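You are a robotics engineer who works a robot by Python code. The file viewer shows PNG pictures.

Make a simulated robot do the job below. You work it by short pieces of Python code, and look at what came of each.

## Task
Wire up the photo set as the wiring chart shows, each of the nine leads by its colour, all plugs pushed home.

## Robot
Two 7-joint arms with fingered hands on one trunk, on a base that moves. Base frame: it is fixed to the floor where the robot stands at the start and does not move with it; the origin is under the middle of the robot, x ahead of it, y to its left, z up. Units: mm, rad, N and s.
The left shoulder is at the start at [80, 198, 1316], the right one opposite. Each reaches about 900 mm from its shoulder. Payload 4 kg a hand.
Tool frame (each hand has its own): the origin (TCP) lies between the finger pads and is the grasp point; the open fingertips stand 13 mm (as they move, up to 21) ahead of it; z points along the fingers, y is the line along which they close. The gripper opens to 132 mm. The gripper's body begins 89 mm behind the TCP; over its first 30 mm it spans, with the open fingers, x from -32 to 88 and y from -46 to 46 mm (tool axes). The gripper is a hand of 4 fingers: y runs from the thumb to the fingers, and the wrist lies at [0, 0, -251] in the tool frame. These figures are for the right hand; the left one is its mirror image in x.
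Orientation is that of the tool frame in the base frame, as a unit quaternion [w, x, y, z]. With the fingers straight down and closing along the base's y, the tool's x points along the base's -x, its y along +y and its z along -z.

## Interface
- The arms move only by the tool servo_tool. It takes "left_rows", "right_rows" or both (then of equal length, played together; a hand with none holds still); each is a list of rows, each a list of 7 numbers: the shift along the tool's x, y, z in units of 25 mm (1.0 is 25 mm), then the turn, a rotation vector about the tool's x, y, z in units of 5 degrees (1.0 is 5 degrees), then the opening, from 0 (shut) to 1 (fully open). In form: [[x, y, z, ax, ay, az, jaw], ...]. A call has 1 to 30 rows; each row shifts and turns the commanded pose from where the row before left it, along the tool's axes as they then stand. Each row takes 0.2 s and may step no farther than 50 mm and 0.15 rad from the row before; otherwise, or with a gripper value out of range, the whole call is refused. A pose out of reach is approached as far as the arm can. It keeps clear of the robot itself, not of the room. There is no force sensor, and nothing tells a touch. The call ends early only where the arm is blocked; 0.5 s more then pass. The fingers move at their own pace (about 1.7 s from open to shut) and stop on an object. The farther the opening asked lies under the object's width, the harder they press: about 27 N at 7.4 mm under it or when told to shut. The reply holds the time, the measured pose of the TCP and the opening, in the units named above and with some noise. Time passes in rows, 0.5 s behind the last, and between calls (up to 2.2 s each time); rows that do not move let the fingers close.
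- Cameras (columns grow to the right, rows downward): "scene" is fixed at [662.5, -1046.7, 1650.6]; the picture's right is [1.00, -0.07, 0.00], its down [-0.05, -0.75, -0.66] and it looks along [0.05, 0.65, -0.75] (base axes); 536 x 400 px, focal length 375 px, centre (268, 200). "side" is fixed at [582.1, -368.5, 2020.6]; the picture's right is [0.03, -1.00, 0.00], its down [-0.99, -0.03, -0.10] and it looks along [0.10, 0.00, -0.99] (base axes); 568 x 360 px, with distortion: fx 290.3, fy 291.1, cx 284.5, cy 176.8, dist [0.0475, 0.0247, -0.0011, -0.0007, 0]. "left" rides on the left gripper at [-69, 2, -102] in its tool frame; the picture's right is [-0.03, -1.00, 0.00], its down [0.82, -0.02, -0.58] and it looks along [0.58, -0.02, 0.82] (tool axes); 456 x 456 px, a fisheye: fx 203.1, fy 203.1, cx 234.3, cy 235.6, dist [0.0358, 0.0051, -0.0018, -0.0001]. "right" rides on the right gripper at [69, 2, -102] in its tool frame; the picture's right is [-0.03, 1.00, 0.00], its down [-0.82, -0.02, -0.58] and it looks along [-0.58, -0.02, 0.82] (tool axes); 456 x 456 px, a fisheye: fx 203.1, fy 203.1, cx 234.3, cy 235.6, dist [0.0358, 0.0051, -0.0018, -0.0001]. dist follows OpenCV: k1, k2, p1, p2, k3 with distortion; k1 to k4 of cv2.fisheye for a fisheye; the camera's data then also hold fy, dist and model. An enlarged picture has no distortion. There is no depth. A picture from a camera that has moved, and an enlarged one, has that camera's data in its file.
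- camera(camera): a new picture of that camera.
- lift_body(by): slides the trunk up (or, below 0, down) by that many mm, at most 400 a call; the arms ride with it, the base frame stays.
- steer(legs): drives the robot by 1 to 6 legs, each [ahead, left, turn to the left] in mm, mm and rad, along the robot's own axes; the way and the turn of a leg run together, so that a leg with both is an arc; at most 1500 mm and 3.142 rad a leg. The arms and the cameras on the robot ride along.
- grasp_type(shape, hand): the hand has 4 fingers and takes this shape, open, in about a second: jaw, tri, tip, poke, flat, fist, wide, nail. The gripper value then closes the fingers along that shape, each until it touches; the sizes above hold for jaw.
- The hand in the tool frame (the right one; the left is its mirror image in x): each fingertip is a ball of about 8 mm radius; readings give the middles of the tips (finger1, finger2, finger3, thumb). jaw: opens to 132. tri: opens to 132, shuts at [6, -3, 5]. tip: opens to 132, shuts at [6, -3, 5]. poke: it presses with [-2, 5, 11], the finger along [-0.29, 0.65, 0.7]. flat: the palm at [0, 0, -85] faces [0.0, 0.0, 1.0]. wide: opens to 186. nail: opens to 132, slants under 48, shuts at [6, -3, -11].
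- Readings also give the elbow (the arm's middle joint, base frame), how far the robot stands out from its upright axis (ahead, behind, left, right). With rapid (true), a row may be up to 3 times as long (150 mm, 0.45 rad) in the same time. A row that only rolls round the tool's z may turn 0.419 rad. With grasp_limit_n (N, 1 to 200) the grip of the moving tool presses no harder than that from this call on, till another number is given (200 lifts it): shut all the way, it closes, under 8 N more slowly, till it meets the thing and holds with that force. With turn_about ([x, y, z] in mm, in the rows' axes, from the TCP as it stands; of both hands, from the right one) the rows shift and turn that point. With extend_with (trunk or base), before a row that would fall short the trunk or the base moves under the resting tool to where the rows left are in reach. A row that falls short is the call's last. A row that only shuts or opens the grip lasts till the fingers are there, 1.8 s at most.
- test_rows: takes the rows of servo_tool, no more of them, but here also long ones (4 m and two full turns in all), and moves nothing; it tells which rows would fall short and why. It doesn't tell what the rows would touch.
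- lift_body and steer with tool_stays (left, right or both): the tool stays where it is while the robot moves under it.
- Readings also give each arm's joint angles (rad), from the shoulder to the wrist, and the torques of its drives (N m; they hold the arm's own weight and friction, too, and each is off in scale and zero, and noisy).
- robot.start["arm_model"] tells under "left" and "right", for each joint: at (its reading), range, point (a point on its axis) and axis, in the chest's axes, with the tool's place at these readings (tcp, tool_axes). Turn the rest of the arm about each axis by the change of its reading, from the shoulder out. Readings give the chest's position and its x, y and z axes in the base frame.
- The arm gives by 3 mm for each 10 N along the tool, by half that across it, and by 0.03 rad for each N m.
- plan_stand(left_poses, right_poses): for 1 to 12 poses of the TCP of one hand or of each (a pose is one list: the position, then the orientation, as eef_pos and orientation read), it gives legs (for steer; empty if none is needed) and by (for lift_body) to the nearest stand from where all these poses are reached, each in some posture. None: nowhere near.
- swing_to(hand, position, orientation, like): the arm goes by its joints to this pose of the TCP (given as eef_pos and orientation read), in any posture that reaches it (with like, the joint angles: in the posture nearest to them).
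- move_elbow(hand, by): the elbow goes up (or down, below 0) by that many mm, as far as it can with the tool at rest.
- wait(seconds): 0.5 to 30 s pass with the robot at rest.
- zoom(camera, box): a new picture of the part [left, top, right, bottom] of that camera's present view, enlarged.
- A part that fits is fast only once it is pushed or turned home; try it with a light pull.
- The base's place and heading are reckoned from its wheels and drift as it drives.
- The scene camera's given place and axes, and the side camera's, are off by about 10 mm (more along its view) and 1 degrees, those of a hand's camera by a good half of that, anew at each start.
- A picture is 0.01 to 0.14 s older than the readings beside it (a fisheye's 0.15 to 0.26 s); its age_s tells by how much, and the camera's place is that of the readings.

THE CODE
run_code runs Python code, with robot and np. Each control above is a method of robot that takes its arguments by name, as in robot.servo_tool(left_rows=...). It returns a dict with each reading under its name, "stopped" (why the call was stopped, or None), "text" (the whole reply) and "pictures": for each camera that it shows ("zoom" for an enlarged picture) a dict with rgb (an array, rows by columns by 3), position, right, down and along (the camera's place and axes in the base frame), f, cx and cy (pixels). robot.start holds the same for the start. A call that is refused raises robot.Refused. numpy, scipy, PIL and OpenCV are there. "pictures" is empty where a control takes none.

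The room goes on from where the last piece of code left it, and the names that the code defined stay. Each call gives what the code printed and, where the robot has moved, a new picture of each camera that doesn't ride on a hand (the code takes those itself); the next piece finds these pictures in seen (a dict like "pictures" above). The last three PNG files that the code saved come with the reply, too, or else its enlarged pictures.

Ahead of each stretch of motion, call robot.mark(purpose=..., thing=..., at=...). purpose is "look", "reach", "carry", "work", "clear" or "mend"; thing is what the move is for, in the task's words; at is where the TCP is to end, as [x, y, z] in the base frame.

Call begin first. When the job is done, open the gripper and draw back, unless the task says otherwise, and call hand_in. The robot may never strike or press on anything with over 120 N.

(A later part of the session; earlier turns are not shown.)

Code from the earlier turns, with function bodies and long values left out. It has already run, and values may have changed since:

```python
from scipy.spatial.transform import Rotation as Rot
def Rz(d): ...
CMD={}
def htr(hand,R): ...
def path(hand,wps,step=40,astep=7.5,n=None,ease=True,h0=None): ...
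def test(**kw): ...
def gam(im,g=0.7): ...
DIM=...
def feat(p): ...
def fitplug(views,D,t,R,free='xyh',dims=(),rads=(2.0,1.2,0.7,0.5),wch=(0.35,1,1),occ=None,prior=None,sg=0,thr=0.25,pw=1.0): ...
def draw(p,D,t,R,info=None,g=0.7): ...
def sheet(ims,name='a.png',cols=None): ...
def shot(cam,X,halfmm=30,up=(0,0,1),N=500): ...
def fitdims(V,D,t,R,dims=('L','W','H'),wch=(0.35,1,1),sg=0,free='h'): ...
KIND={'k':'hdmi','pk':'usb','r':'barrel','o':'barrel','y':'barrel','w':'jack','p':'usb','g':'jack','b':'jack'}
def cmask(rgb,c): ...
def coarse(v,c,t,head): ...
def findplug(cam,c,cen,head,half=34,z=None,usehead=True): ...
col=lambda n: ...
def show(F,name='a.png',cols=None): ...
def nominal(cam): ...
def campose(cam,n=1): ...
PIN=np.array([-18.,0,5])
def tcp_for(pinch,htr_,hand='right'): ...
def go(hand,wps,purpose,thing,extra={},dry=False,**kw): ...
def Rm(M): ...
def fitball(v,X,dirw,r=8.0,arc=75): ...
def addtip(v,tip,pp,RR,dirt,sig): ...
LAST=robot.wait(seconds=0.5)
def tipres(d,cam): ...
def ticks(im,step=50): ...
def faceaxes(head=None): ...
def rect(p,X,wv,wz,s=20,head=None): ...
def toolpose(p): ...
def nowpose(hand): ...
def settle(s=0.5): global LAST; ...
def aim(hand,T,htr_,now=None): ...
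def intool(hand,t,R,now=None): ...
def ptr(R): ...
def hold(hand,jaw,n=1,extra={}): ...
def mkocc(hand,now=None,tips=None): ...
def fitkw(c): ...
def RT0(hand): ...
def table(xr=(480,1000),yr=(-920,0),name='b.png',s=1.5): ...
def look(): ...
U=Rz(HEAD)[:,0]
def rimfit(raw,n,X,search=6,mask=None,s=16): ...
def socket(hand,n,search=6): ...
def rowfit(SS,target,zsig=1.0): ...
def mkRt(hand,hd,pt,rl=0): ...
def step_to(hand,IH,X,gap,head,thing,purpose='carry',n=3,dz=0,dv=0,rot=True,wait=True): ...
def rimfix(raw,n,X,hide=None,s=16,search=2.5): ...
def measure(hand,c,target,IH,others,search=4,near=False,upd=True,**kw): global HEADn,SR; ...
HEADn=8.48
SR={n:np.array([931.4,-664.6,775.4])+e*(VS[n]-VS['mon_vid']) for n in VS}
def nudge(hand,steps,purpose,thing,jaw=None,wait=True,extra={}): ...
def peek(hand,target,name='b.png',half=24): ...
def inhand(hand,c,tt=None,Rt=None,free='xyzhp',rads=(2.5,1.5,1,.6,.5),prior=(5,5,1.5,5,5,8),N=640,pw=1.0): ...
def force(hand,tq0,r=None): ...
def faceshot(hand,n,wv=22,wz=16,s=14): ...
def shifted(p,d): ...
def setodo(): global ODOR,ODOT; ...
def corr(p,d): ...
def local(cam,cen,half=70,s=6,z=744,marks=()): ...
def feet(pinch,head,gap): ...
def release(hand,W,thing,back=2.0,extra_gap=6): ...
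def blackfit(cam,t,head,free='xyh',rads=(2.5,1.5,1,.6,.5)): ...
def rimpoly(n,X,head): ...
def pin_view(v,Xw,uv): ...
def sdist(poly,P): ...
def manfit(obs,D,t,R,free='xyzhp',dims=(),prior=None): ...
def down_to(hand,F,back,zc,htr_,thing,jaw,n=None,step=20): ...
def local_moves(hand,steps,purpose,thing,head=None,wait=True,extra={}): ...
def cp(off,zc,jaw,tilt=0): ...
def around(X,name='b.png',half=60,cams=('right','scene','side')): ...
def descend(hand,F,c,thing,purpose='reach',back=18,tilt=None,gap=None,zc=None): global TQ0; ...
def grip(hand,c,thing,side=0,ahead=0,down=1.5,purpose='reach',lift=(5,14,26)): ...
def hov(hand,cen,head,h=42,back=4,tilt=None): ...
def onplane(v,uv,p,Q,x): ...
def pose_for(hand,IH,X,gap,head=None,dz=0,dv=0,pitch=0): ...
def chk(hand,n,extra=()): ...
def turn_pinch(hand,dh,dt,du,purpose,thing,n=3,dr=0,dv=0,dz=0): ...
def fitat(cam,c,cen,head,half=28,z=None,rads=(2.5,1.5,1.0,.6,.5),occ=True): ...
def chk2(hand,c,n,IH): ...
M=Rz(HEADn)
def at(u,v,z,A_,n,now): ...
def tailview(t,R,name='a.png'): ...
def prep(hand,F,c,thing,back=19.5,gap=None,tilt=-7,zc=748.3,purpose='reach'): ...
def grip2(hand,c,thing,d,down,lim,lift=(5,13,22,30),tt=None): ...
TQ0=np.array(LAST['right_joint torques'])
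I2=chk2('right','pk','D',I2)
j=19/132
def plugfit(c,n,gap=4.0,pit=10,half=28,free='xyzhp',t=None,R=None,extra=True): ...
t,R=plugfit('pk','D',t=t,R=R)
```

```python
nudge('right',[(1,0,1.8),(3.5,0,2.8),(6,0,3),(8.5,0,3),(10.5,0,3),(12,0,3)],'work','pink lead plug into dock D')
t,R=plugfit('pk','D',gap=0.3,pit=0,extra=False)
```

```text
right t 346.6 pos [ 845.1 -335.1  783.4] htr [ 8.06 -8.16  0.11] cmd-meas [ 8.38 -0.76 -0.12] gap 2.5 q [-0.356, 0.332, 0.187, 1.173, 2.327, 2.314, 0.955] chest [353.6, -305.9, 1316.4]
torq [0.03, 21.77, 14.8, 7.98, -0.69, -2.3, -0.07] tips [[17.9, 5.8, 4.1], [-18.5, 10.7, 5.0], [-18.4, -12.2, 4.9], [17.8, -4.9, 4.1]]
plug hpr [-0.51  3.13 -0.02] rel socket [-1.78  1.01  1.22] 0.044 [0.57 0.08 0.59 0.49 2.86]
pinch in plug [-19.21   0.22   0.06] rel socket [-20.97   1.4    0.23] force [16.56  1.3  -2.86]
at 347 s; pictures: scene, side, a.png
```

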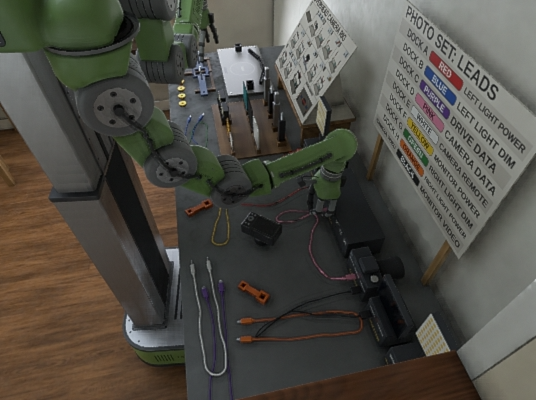

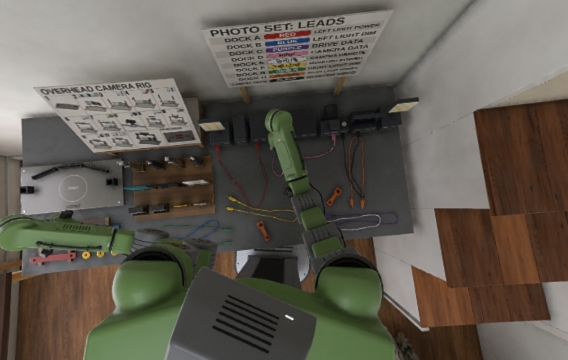

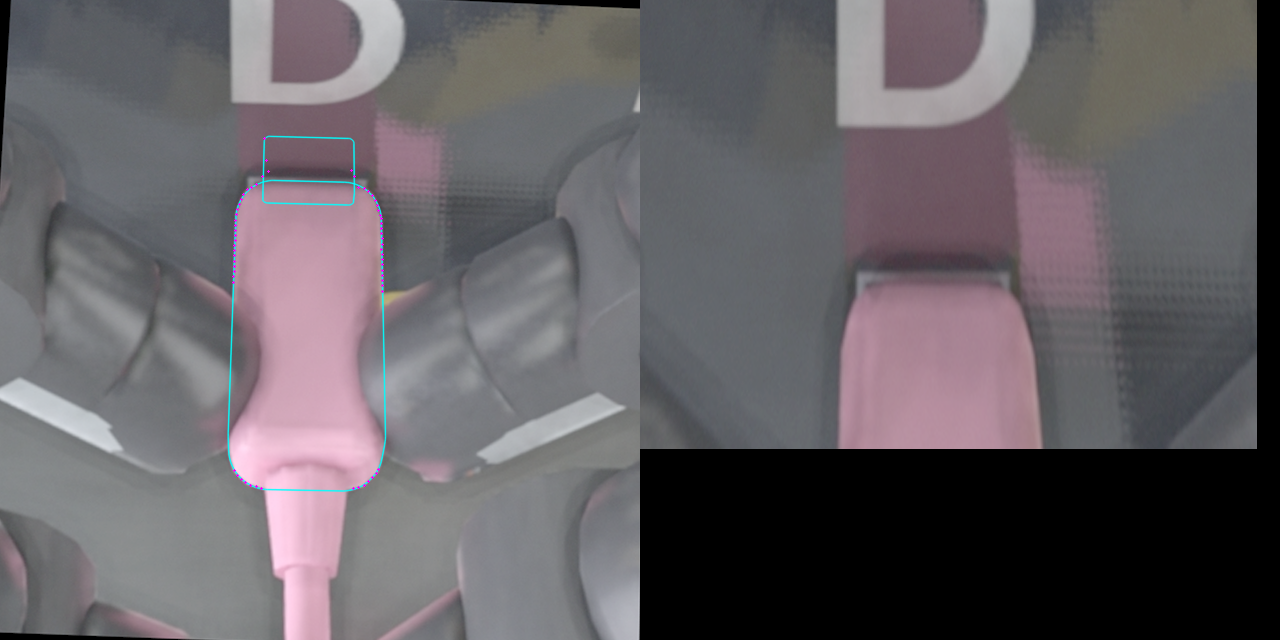

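```python
nudge('right',[(0,-0.2,1),(0.5,-0.3,2.0)],'work','pink lead plug into dock D')
t,R=plugfit('pk','D',gap=0.3,pit=0,extra=False)
```

```text
right t 348.0 pos [ 847.9 -336.1  784.8] htr [ 8.17 -8.15  0.12] cmd-meas [6.12 0.02 0.48] gap 1.7 q [-0.353, 0.337, 0.19, 1.169, 2.323, 2.32, 0.948] chest [354.7, -305.2, 1315.7]
torq [0.89, 19.2, 14.67, 6.56, -0.86, -1.54, -0.02] tips [[17.9, 5.8, 4.1], [-17.7, 9.4, 3.7], [-18.1, -9.5, 4.0], [17.8, -4.9, 4.1]]
plug hpr [ 0.19 -1.93  0.  ] rel socket [-0.75  0.23  0.95] 0.042 [0.74 0.1  0.7  0.35 2.73]
pinch in plug [-16.26  -0.07   0.38] rel socket [-16.98   0.1    1.87] force [11.   -1.03 -1.02]
at 348 s; pictures: scene, side, a.png
```

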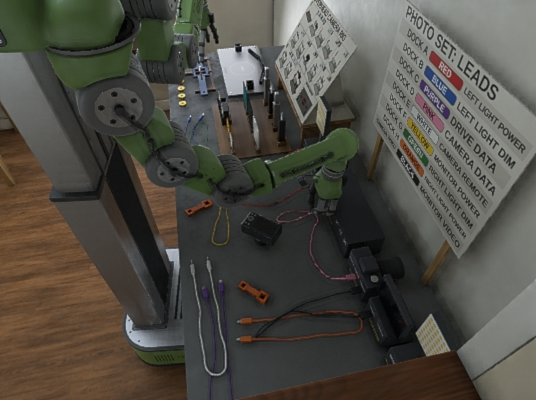

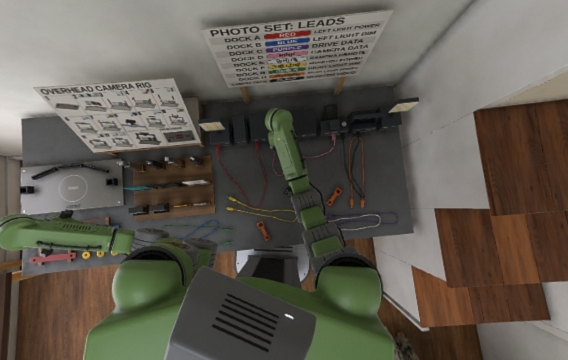

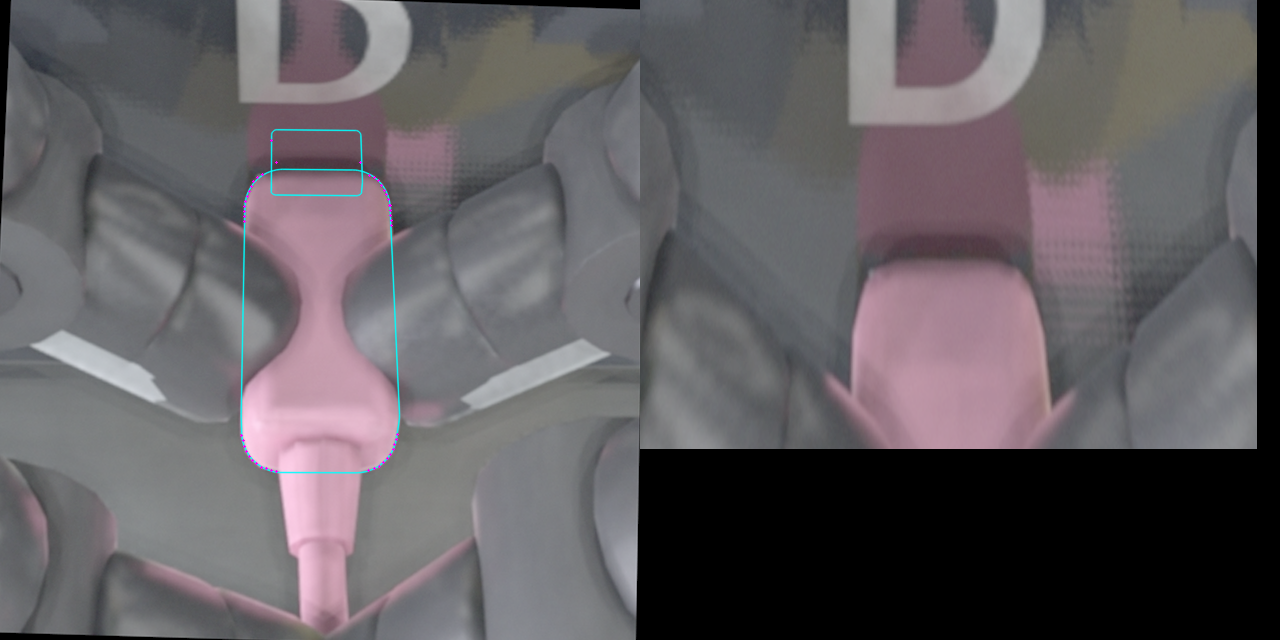

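```python
nudge('right',[(-3,0,-0.3),(-6,0,-0.6),(-8.3,0,-0.8)],'work','pink lead plug in dock D, light pull')
t,R=plugfit('pk','D',gap=0.3,pit=0,extra=False)
```

```text
right t 349.3 pos [ 847.  -335.9  784.5] htr [ 8.4  -7.47  0.09] cmd-meas [-1.19 -1.4  -0.02] gap 1.7 q [-0.356, 0.309, 0.202, 1.201, 2.318, 2.323, 0.942] chest [357.2, -303.3, 1318.0]
torq [1.22, 11.46, 8.82, 3.44, -0.32, 0.91, 0.0] tips [[17.9, 5.8, 4.1], [-17.7, 9.4, 3.7], [-18.1, -9.5, 4.0], [17.8, -4.9, 4.1]]
plug hpr [ 0.98 -2.19  0.01] rel socket [-2.13 -0.02  0.34] 0.046 [0.88 0.1  0.79 0.43 2.86]
pinch in plug [-17.67  -0.3    0.37] rel socket [-19.77  -0.62   1.39] force [-4.05 -3.08  0.33]
at 349 s; pictures: scene, side, a.png
```

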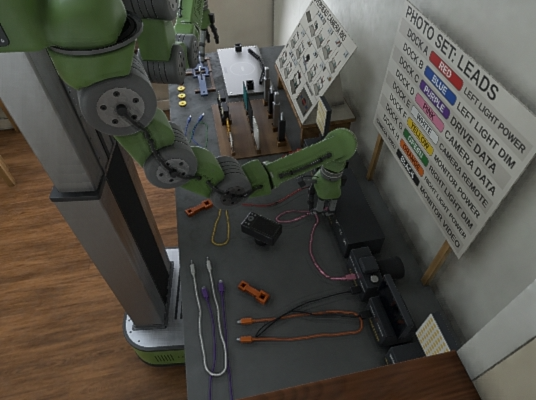

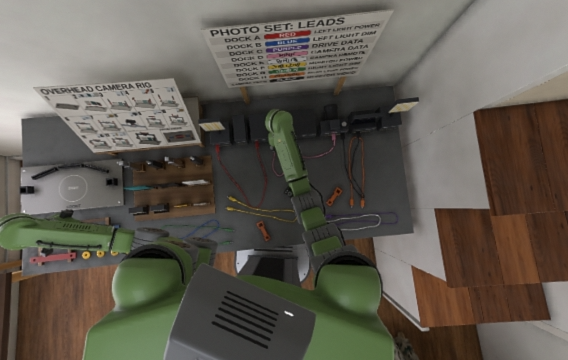

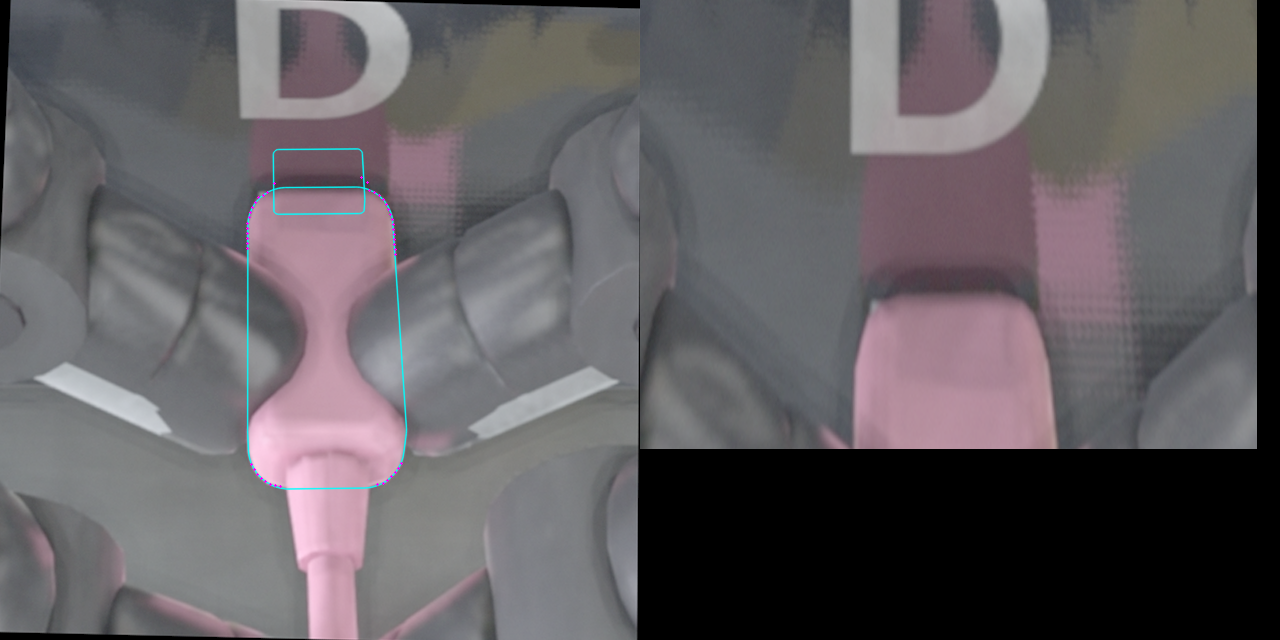

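```python
j=19/132
nudge('right',[(2.6,0.8,0),(2.6,0.8,0),(2.6,0.8,0,j),(2.6,0.8,0,j),(2.6,0.8,0,j)],'clear','pink lead plug in dock D')
t,R=plugfit('pk','D',gap=0.3,pit=0,extra=False)
print(LAST['text'])
```

```text
right t 351.4 pos [ 847.1 -335.6  785.3] htr [ 8.28 -7.58  0.09] cmd-meas [ 1.16 -0.53 -0.82] gap 19.1 q [-0.356, 0.319, 0.197, 1.19, 2.321, 2.318, 0.949] chest [357.1, -304.6, 1316.5]
torq [-0.72, 13.52, 9.34, 3.85, 0.09, 0.43, -0.04] tips [[17.4, 17.5, 5.1], [-18.3, 17.6, 5.3], [-18.1, -18.1, 5.3], [18.9, -17.6, 5.5]]
plug hpr [ 0.5  -1.72  0.01] rel socket [-0.61 -0.84  0.85] 0.033 [0.3  0.07 0.37 0.23 1.35]
pinch in plug [-16.88  -0.2    0.34] rel socket [-17.47  -1.18   1.7 ] force [ 1.1   0.58 -3.04]
t: 351.4
left_eef_pos: [497.3, 324.6, 959.3]
left_orientation: [0.002, 0.986, -0.167, 0.001]
left_finger_gap: 131.7
left_shape: jaw
left_fingertips: [[-18.3, 74.3, 4.9], [17.6, 73.8, 5.1], [18.3, -74.0, 4.9], [-17.0, -73.9, 5.5]]
left_joint angles: [1.415, -0.08, 1.141, 1.0, 1.838, 2.875, -1.497]
left_joint torques: [-0.1, 12.67, 13.84, 5.51, 0.07, -0.15, 0.04]
left_elbow: [454.9, 38.6, 1098.2]
right_eef_pos: [847.1, -335.6, 785.3]
right_orientation: [-0.066, -0.072, 0.995, -0.004]
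right_finger_gap: 19.1
right_shape: jaw
right_fingertips: [[17.4, 17.5, 5.1], [-18.3, 17.6, 5.3], [-18.1, -18.1, 5.3], [18.9, -17.6, 5.5]]
right_joint angles: [-0.356, 0.319, 0.197, 1.19, 2.321, 2.318, 0.949]
right_joint torques: [-0.72, 13.52, 9.34, 3.85, 0.09, 0.43, -0.04]
right_elbow: [590.2, -442.3, 1026.4]
trunk travel left (down, up): [-727.0, 113.0]
robot x, y, heading: [352.8, -307.6, 0.014]
stands out: [585.0, 275.0, 717.0, 283.0]
chest position: [357.1, -304.6, 1316.5]
chest axes: [[0.9999, 0.0127, -0.0016], [-0.0127, 0.9999, -0.0016], [0.0015, 0.0016, 1.0]]
at 351 s; pictures: scene, side, a.png
```

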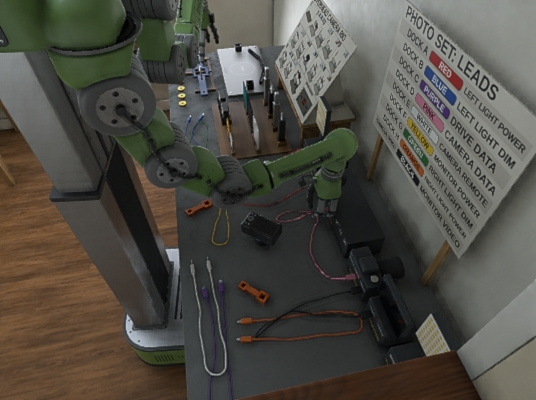

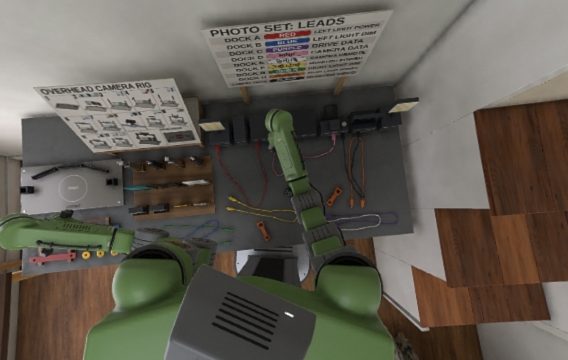

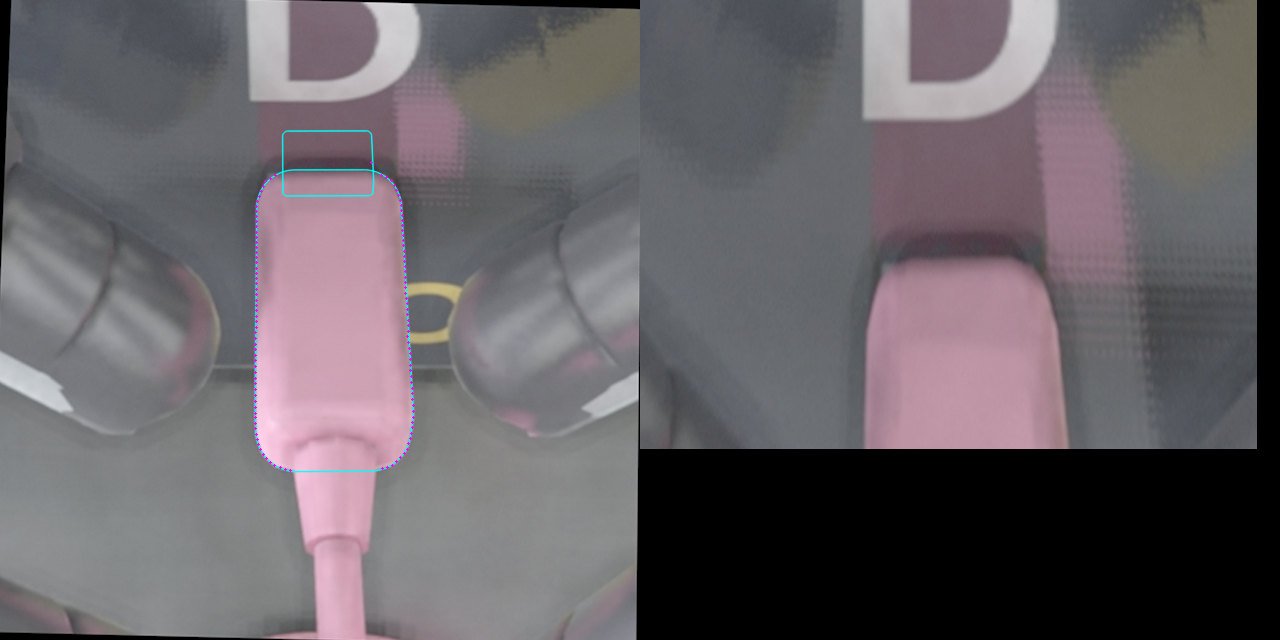

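```python
def emul(cen,head,sh=(0,0,0),dz=0,z=749,verbose=False,hand='right'):
    B=np.array([353,-307.6,0]); Rr=Rz(-sh[2])
    f=lambda X:B+Rr@(np.array(X,float)-B-[sh[0],sh[1],0])-[0,0,dz]
    X=f(np.r_[cen[:2],z]); hd=head-sh[2]; p,R,j=CMD[hand]; a=htr(hand,R)
    S=np.array([437,-503 if hand=='right' else -110]); az0=np.arctan2(*(p[:2]-S)[::-1]); az1=np.arctan2(*(X[:2]-S)[::-1]); r0=np.linalg.norm(p[:2]-S); r1=np.linalg.norm(X[:2]-S)
    wps=[]
    for k in (0.33,0.66):
        az=az0+(az1-az0)*k; r=r0+(r1-r0)*k; wps.append((np.r_[S+r*np.array([np.cos(az),np.sin(az)]),max(p[2],X[2]+50)],(a[0]+(hd-a[0])*k,-7,0),0.15))
    wps+=[(tcp_for(X+[0,0,35],(hd,-7,0),hand),(hd,-7,0),0.15),(tcp_for(X,(hd,-7,0),hand),(hd,-7,0),0.15)]
    P=path(hand,wps,h0=a[0],step=60,astep=14); t=test(**{hand:P}); s=t['text'].split('\n')[0]
    return ('ok' if 'short' not in t['text'] else s[28:190])+' | r %d az %d n %d'%(r1,np.degrees(az1),len(P))
for n,c,hd in [('o1',(626,-652),-183),('o2',(625,-699),-183),('y1',(612,-131),70),('y2',(569,-124),85),('g1',(483,-117),-98),('g1',(483,-117),262),('g2',(429,-112),-79),('w1',(524,-476),100),('p1',(560,-544),95),('p2',(518,-558),105)]:
    print(n,hd,emul(c,hd))
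table(xr=(310,720),yr=(-330,330),s=2); sheet([gam(shot('scene',(470,40,742),230,(0,1,0),N=900)['rgb'],0.55)],'a.png')
```

```text
o1 -183  row 14, 15, 16 (row 14: joint 7 at its end (1 is at the shoulder); short by 18.0 mm and 0.209 rad; another posture of the arm reaches the last pose; with extend_ | r 240 az -38 n 16
o2 -183  row 15, 16 (row 15: joint 7 at its end (1 is at the shoulder); short by 23.0 mm and 0.122 rad; another posture of the arm reaches the last pose; with extend_with | r 271 az -46 n 16
y1 70 ok | r 411 az 64 n 8
y2 85 ok | r 401 az 70 n 9
g1 -98  row 7, 8, 9, 10 (row 7: joint 7 at its end (1 is at the shoulder); short by 48.0 mm and 0.209 rad; another posture of the arm reaches the last pose; with extend_ | r 388 az 83 n 10
g1 262 ok | r 388 az 83 n 21
g2 -79  row 8, 9, 10, 11 (row 8: joint 7 at its end (1 is at the shoulder); short by 41.0 mm and 0.122 rad; another posture of the arm reaches the last pose; with extend | r 391 az 91 n 11
w1 100 ok | r 91 az 17 n 9
p1 95  row 7, 8, 9 (row 7: the arm would meet the robot's body; short by 16.0 mm and 0.07 rad; no clear posture reaches the last pose from here; it does with the base 7 | r 129 az -18 n 9
p2 105  row 7, 8, 9, 10 (row 7: the arm would meet the robot's body; short by 49.0 mm and 0.227 rad; no clear posture reaches the last pose from here; it does with the b | r 97 az -34 n 10
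at 351 s; pictures: scene, side, b.png, a.png
```

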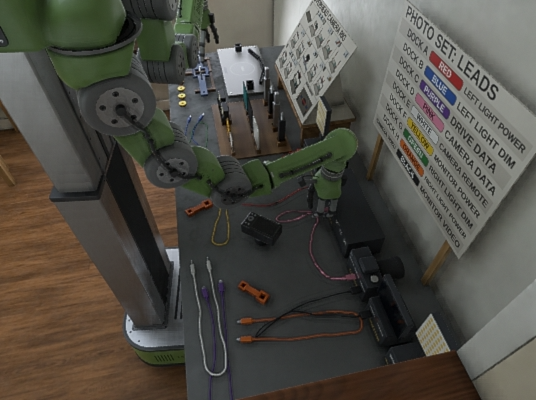

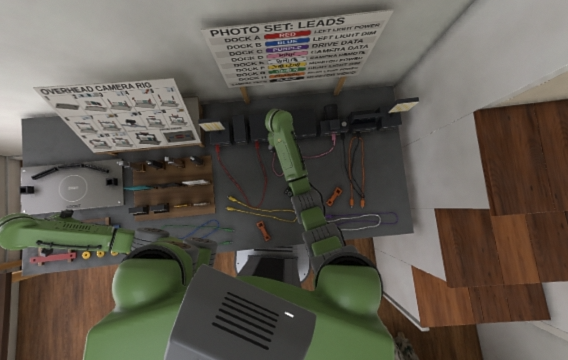

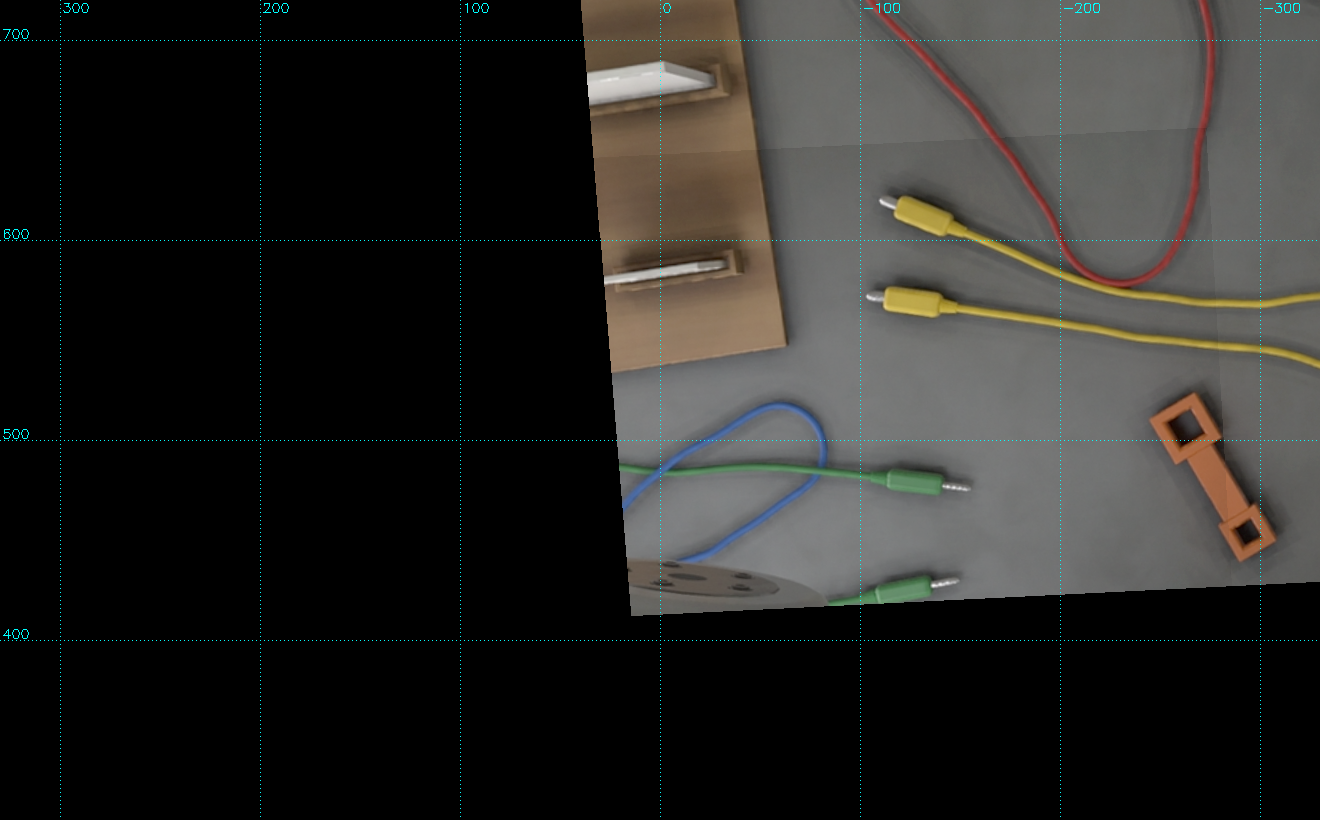

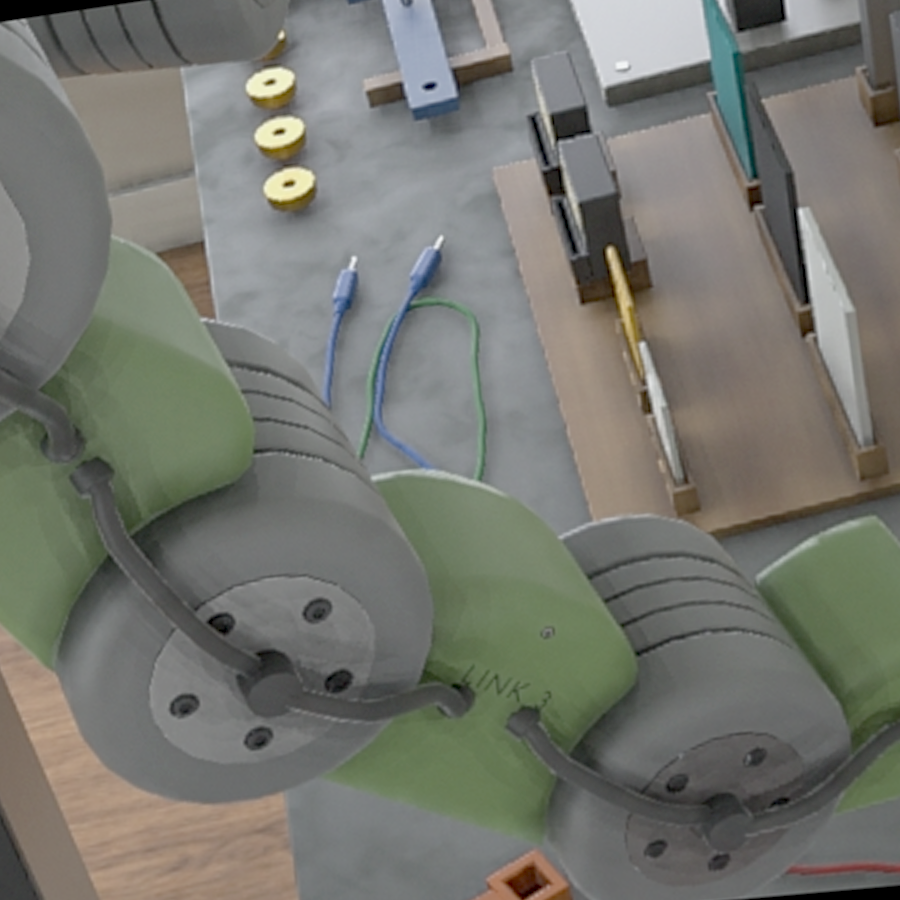

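```python
for n,c,hd in [('o1',(626,-652),177),('o2',(625,-699),177),('g2',(429,-112),281),('w2',(480,-484),100)]:
    print(n,hd,emul(c,hd))
for sh,dz in [((0,0,0),-50),((0,0,0),60),((0,60,0),0),((0,120,0),0),((-60,0,0),0),((0,0,15),0),((0,0,-15),0)]:
    print(sh,dz,[(n,emul(c,hd,sh,dz)[:2]) for n,c,hd in [('o1',(626,-652),-183),('o2',(625,-699),-183),('w1',(524,-476),100),('w2',(480,-484),100),('p1',(560,-544),95),('p2',(518,-558),105),('g1',(483,-117),262),('g2',(429,-112),281)]])
print([ (j['range']) for j in robot.start['arm_model']['right']['joints']] if 'joints' in robot.start['arm_model']['right'] else robot.start['arm_model']['right'])
```

```text
o1 177 ok | r 240 az -38 n 15
o2 177 ok | r 271 az -46 n 15
g2 281 ok | r 391 az 91 n 22
w2 100 ok | r 47 az 23 n 9
(0, 0, 0) -50 [('o1', ' r'), ('o2', ' r'), ('w1', 'ok'), ('w2', 'ok'), ('p1', ' r'), ('p2', ' r'), ('g1', ' r'), ('g2', ' r')]
(0, 0, 0) 60 [('o1', ' r'), ('o2', ' r'), ('w1', 'ok'), ('w2', 'ok'), ('p1', ' r'), ('p2', ' r'), ('g1', 'ok'), ('g2', 'ok')]
(0, 60, 0) 0 [('o1', ' r'), ('o2', ' r'), ('w1', ' r'), ('w2', ' r'), ('p1', ' r'), ('p2', ' r'), ('g1', 'ok'), ('g2', 'ok')]
(0, 120, 0) 0 [('o1', ' r'), ('o2', 'ok'), ('w1', ' r'), ('w2', ' r'), ('p1', 'ok'), ('p2', 'ok'), ('g1', 'ok'), ('g2', 'ok')]
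(-60, 0, 0) 0 [('o1', ' r'), ('o2', ' r'), ('w1', 'ok'), ('w2', 'ok'), ('p1', ' r'), ('p2', ' r'), ('g1', 'ok'), ('g2', 'ok')]
(0, 0, 15) 0 [('o1', ' r'), ('o2', 'ok'), ('w1', 'ok'), ('w2', ' r'), ('p1', ' r'), ('p2', ' r'), ('g1', 'ok'), ('g2', 'ok')]
(0, 0, -15) 0 [('o1', ' r'), ('o2', ' r'), ('w1', 'ok'), ('w2', 'ok'), ('p1', 'ok'), ('p2', 'ok'), ('g1', ' r'), ('g2', ' r')]
{'at': [1.14162, 1.12696, -0.13893, 0.8491, 2.28586, 2.32216, -0.42673], 'range': [[-1.8675, 1.8675], [-1.15192, 2.16421], [-0.45379, 1.65806], [0.03491, 2.56563], [-2.86234, 2.86234], [-2.86234, 2.86234], [-3.00197, 3.00197]], 'point': [[77.7, -194.3, 100.8], [77.9, -194.5, 0.7], [141.1, -332.6, -71.0], [207.8, -478.3, -132.9], [250.9, -572.6, -141.7], [334.1, -754.5, -86.5], [334.3, -754.7, -156.5]], 'axis': [[0.0016, -0.0023, -1.0], [-0.9093, -0.416, -0.0005], [-0.9093, -0.416, -0.0005], [-0.9093, -0.416, -0.0005], [0.4009, -0.8767, 0.2659], [0.7894, -0.3602, -0.497], [0.0023, -0.0036, -1.0]], 'slides': [False, False, False, False, False, False, False], 'tcp': [334.7, -755.4, -337.8], 'tool_axes': [[-1.0, 0.0, -0.0023], [0.0, 1.0, -0.0036], [0.0023, -0.0036, -1.0]]}
at 351 s; pictures: scene, side
```

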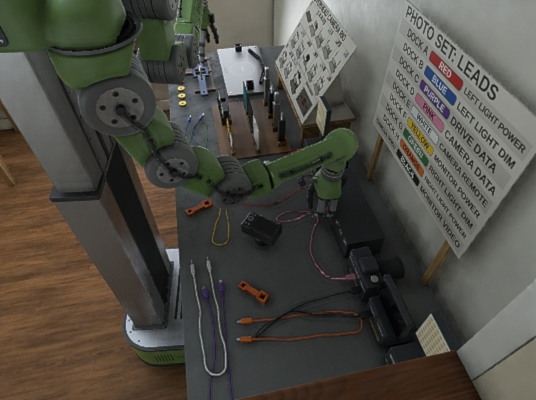

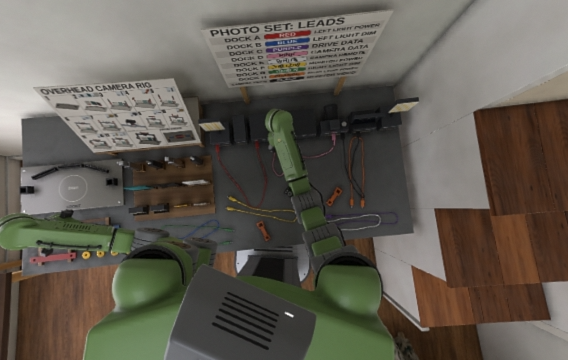

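```python
def tryp(wps,hand='right',**kw):
    P=path(hand,wps,h0=htr(hand,CMD[hand][1])[0],**(dict(step=60,astep=14)|kw)); t=test(**{hand:P}); s=t['text'].split('\n')[0]
    return ('ok' if 'short' not in t['text'] else s[28:230])+' n%d'%len(P)
p,R_,j=CMD['right']; a=htr('right',R_)
base=[(p+[0,0,35],a,j),(np.array([700,-470,860.]),(50,-7,0),j),(tcp_for([524,-480,790],(100,-7,0)),(100,-7,0),j),(tcp_for([524,-480,749],(100,-7,0)),(100,-7,0),j)]
print(tryp(base))
for prof in [[(540,-470,830),(620,-470,880),(720,-480,930),(820,-500,900)],[(530,-450,860),(600,-440,920),(700,-470,950),(820,-500,900)],[(540,-420,820),(600,-400,880),(700,-440,940),(820,-500,900)]]:
    print(tryp(base+[(np.array(q,float),(h,-7,0),j) for q,h in zip(prof,(95,75,45,15))]))
table(xr=(410,760),yr=(-900,-380),s=2.4)
```

```text
ok n11
ok n18
ok n19
ok n18
at 351 s; pictures: scene, side, b.png
```

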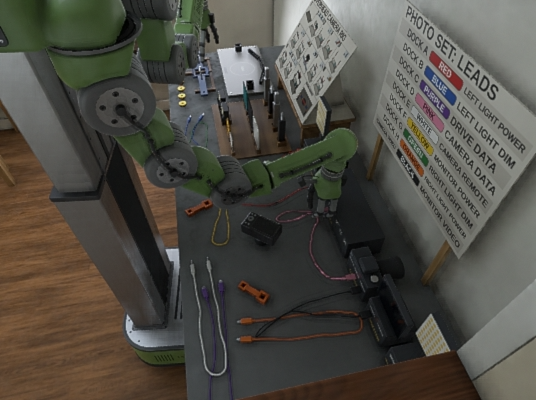

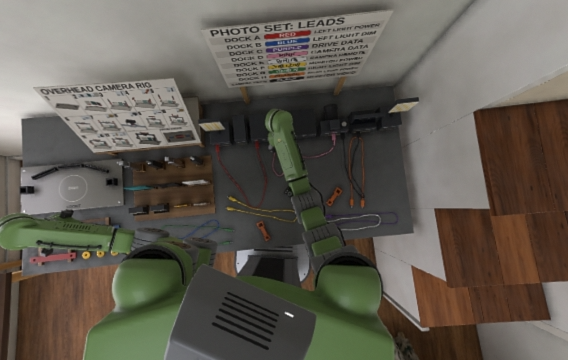

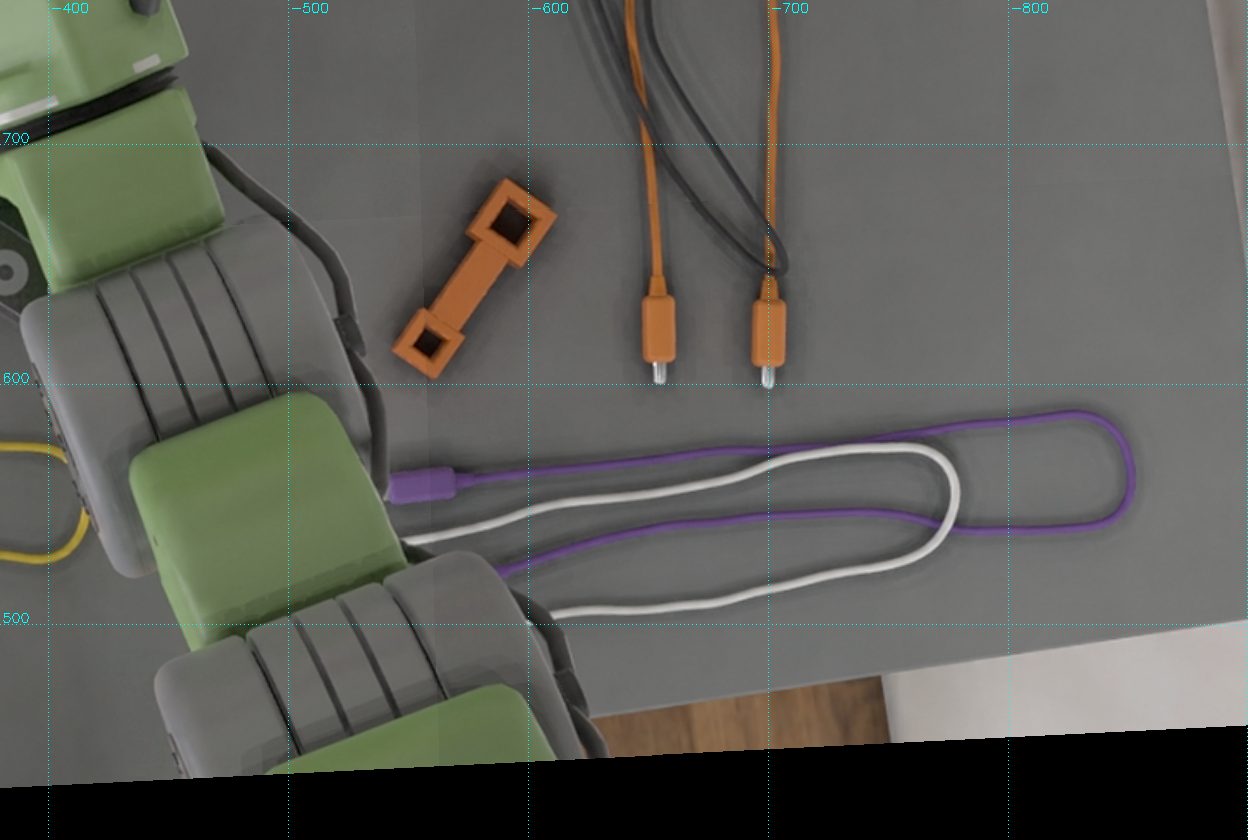

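```python
T,A_=hov('right',(521,-486),100,h=32)
go('right',[(p+M@[-1,0,14],a,j),(p+M@[-6,-2,33],a,j),(np.array([760,-430,862.]),(40,-7,0),j),(np.array([615,-480,850.]),(80,-6.5,0),j),(T+[12,0,18],(98,-6,0),j),(T,A_,j)],'reach','white lead plug')
settle()
F=findplug('right','w',(521,-486),100,half=30); print(F['cen'],F['head'],F['inf']['rms']); 
sheet([draw(F['v'],F['D'],F['t'],F['R'],F['inf'],0.7),gam(local('right',F['cen']+[0,-20,0],60,5,marks=feet((F['t']+F['R']@[-19,0,0]),F['head'],18)),0.55),gam(shot('scene',SR['D']+[-15,0,0],40,(0,0,1),N=520)['rgb'],0.5)],'a.png')
```

```text
right t 356.0 pos [ 524.8 -506.9  786.8] htr [99.82 -6.6  -0.16] cmd-meas [-0.09 -0.15  0.05] gap 19.1 q [-0.272, -1.129, 0.518, 2.149, 2.431, 1.876, -0.482] chest [354.0, -304.9, 1314.2]
[ 522.17 -487.37  745.  ] 102.20174062580503 0.07599139777104304
at 357 s; pictures: scene, side, a.png
```

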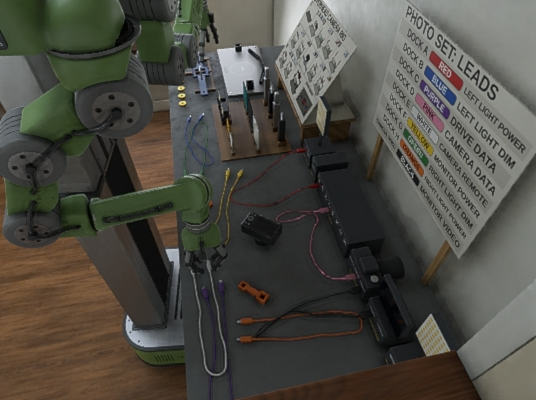

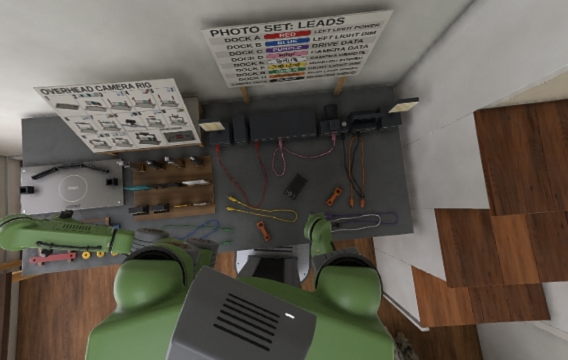

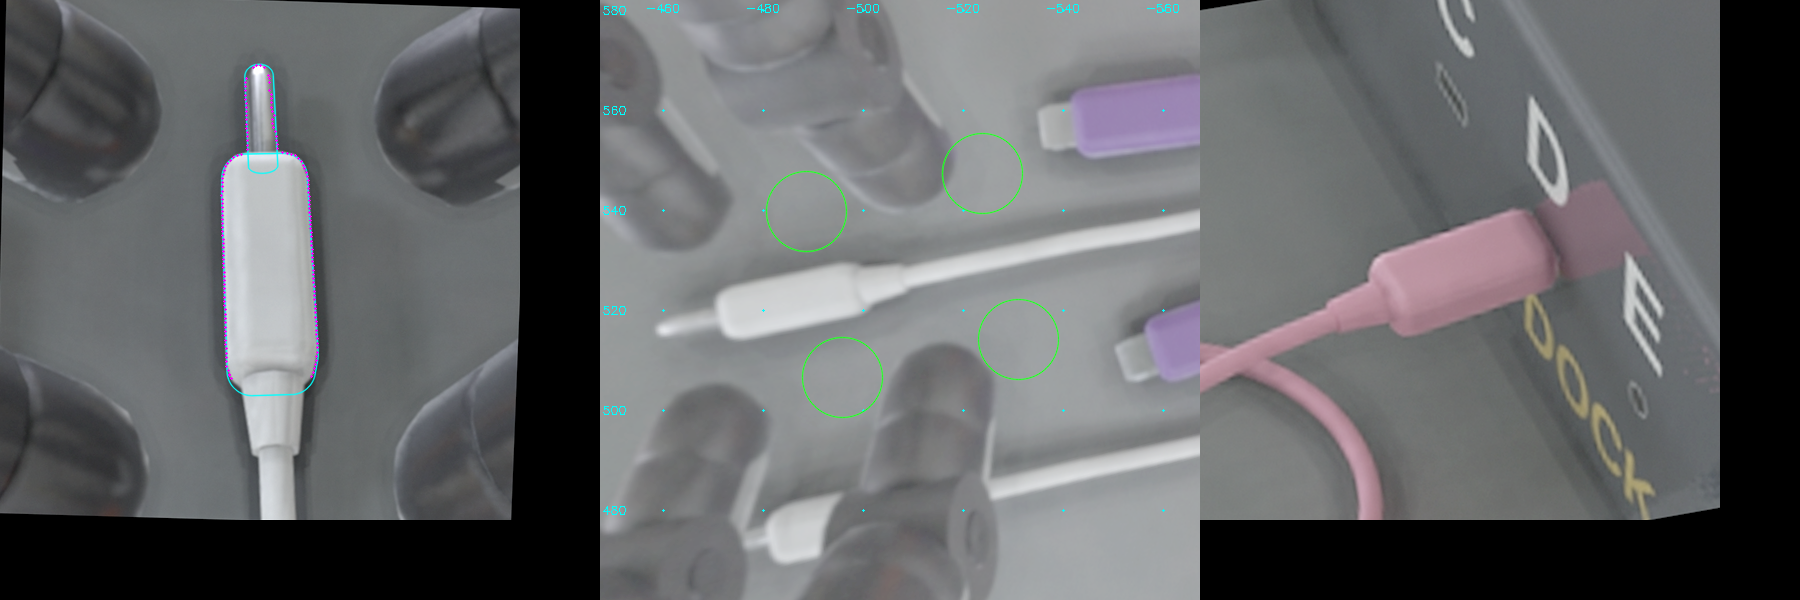

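```python
F2,d=prep('right',F,'w','white lead plug',gap=18,back=19.5)
```

```text
right t 357.7 pos [ 527.7 -508.7  756.6] htr [102.12  -7.02  -0.07] cmd-meas [-0.1  -2.26 -1.82] gap 17.3 q [-0.262, -1.068, 0.469, 2.066, 2.468, 1.78, -0.478] chest [353.9, -304.8, 1314.3]
force [ 0.16  0.58 -3.3 ]
to go (ahead,left,up) [-0.89  0.66 -5.11] head -0.0019876015523152546 [[17.4, 17.5, 5.1], [-17.7, 17.0, 5.2], [-18.8, -17.5, 4.9], [17.8, -17.1, 5.3]]
at 358 s; pictures: scene, side, a.png
```

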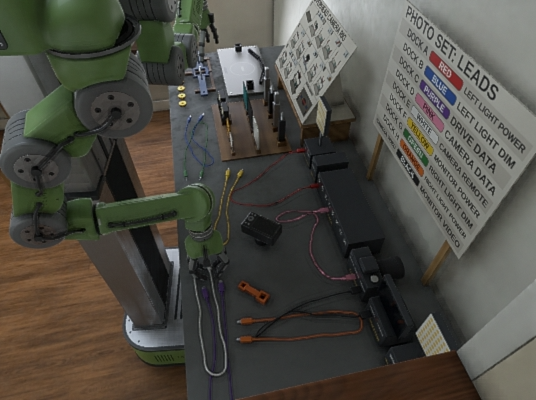

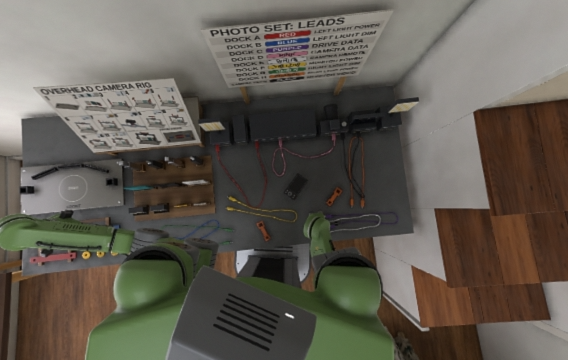

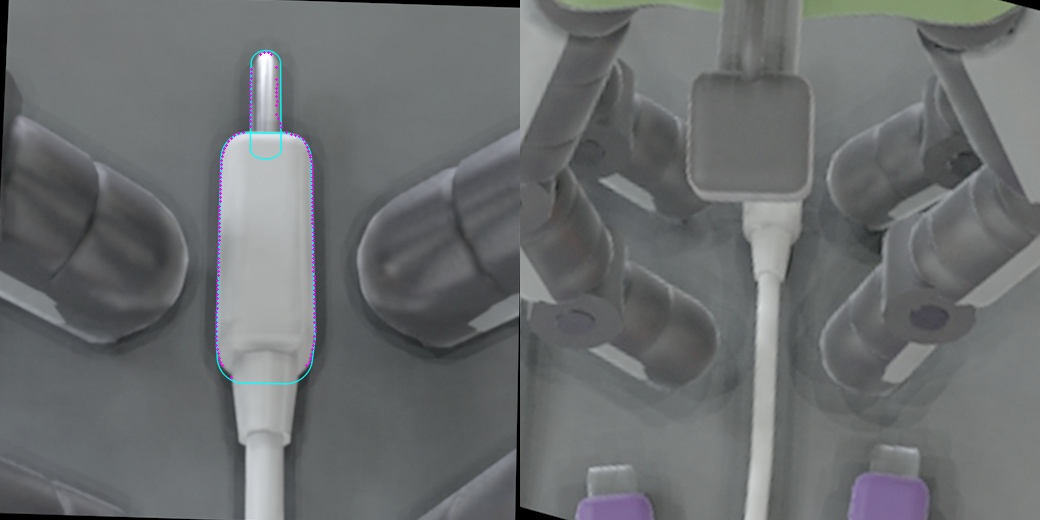

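```python
IH=grip2('right','w','white lead plug',d,1.2,16)
```

```text
right t 359.3 pos [ 528.5 -508.9  757.3] htr [102.03  -6.86  -0.09] cmd-meas [-1.36 -3.07 -3.72] gap 17.7 q [-0.241, -1.07, 0.468, 2.066, 2.475, 1.772, -0.492] chest [354.7, -304.4, 1313.8]
force [-0.59 -1.31 -3.51]
right t 360.7 pos [ 528.  -509.6  755.6] htr [102.03  -6.93  -0.  ] cmd-meas [-0.86 -2.37 -2.02] gap 3.2 q [-0.241, -1.07, 0.468, 2.066, 2.473, 1.77, -0.49] chest [354.9, -304.8, 1313.7]
force [-0.35 -0.18 -5.08] [[18.5, 4.9, 3.0], [-17.5, 10.4, 4.1], [-16.9, -10.2, 3.6], [17.2, -4.9, 4.4]]
right t 362.4 pos [ 529.  -510.1  785.9] htr [102.19  -7.02  -0.07] cmd-meas [-1.86 -1.87 -2.32] gap 3.2 q [-0.241, -1.103, 0.494, 2.162, 2.412, 1.895, -0.564] chest [355.0, -306.0, 1309.2]
[[18.5, 4.9, 3.0], [-17.5, 10.4, 4.1], [-16.9, -10.2, 3.6], [17.2, -4.9, 4.4]]
in hand [-38.75   0.28   7.38] hpr [ 0.09  3.88 -0.  ] sd [0.57 0.06 0.65 0.32 1.13] rms 0.075 74
at 362 s; pictures: scene, side, a.png
```

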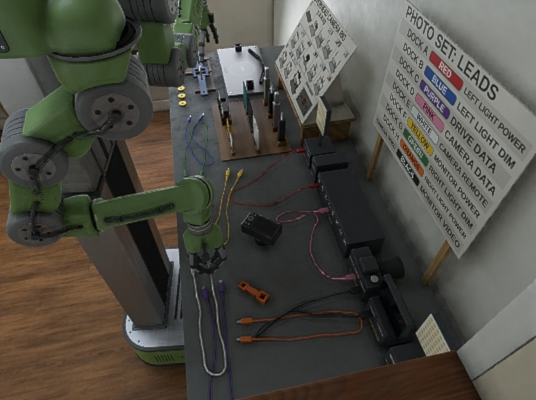

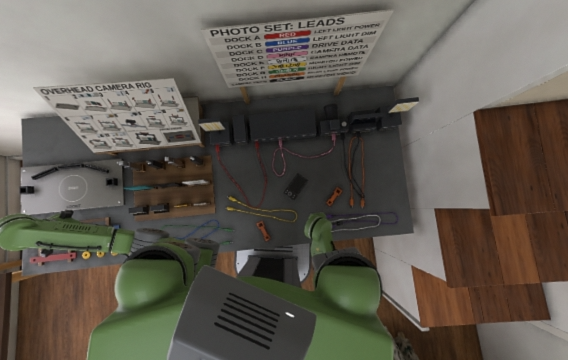

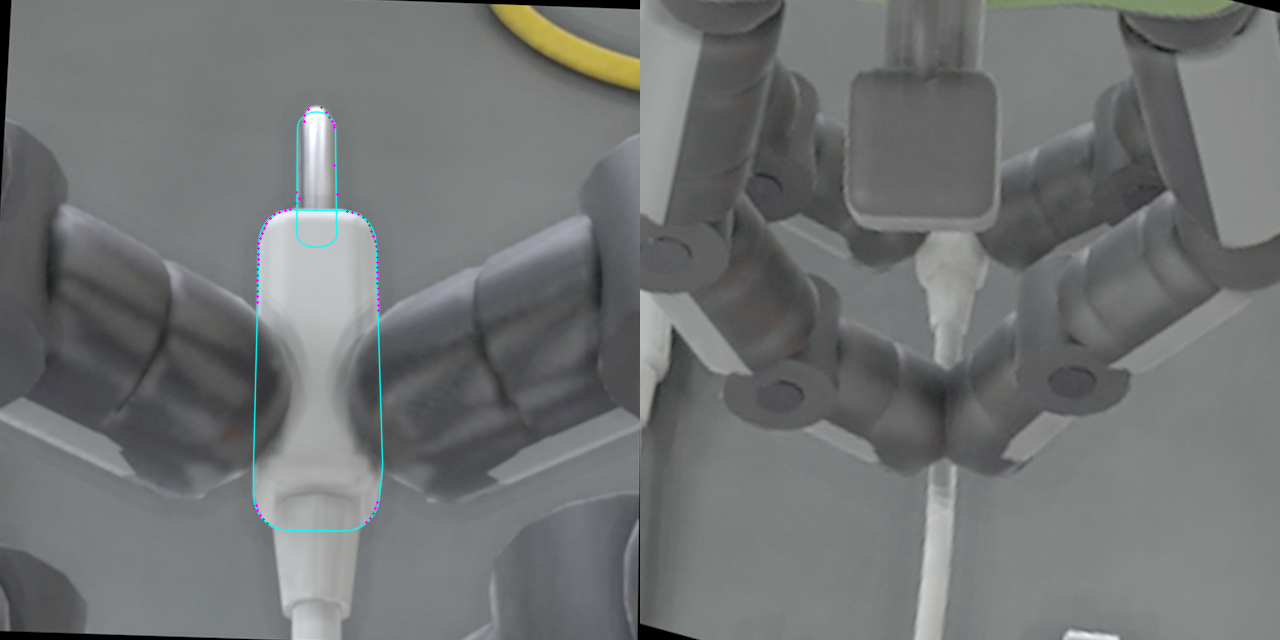

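```python
cw=np.array([477.5,-494,745]); 
vs=shot('scene',cw,30,Rz(100)[:,0],N=500); vh=shot('right',cw,30,Rz(100)[:,0],N=500)
Fw=fitat('scene','w',cw,100,rads=(4,3,2,1,.6)); print(Fw['cen'],Fw['head'])
Fh=fitat('right','w',Fw['cen'],Fw['head'],rads=(4,3,2,1,.6),occ=False); print(Fh['cen'],Fh['head'])
D0=dict(DIM['jack']); ims=[]
for views,t0,R0 in (([F['v'],F2['v']],F2['t'],F2['R']),([Fw['v'],Fh['v']],Fh['t'],Fh['R'])):
    V,t,R,D,inf=fitdims(views,D0,t0+[0,0,0.5],R0,dims=('W','H','r','l'),wch=(1,.5,.5),sg=-1); print({k:round(float(x),2) for k,x in D.items()},inf['rms'],inf['sd'])
    ims+=[draw(v,D,t,R,inf,0.8) for v in V]
sheet(ims[1:],'a.png')
```

```text
[ 478.08 -495.4   745.  ] 97.52876878232365
[ 483.28 -498.99  745.  ] 107.6328311183488
{'L': 28.0, 'W': 10.03, 'H': 11.07, 'r': 3.58, 'l': 13.06, 'a': 3.5, 'b': 3.5, 'rp': 1.1, 'rnd': 1.0} 0.07158573831245568 [0.11 0.12 0.03 0.05 1.12 0.29 0.23]
{'L': 28.0, 'W': 10.45, 'H': 10.79, 'r': 3.86, 'l': 13.44, 'a': 3.5, 'b': 3.5, 'rp': 1.1, 'rnd': 1.0} 0.11822278214288019 [0.31 0.16 0.07 0.22 1.4  0.42 0.29]
at 362 s; pictures: a.png
```

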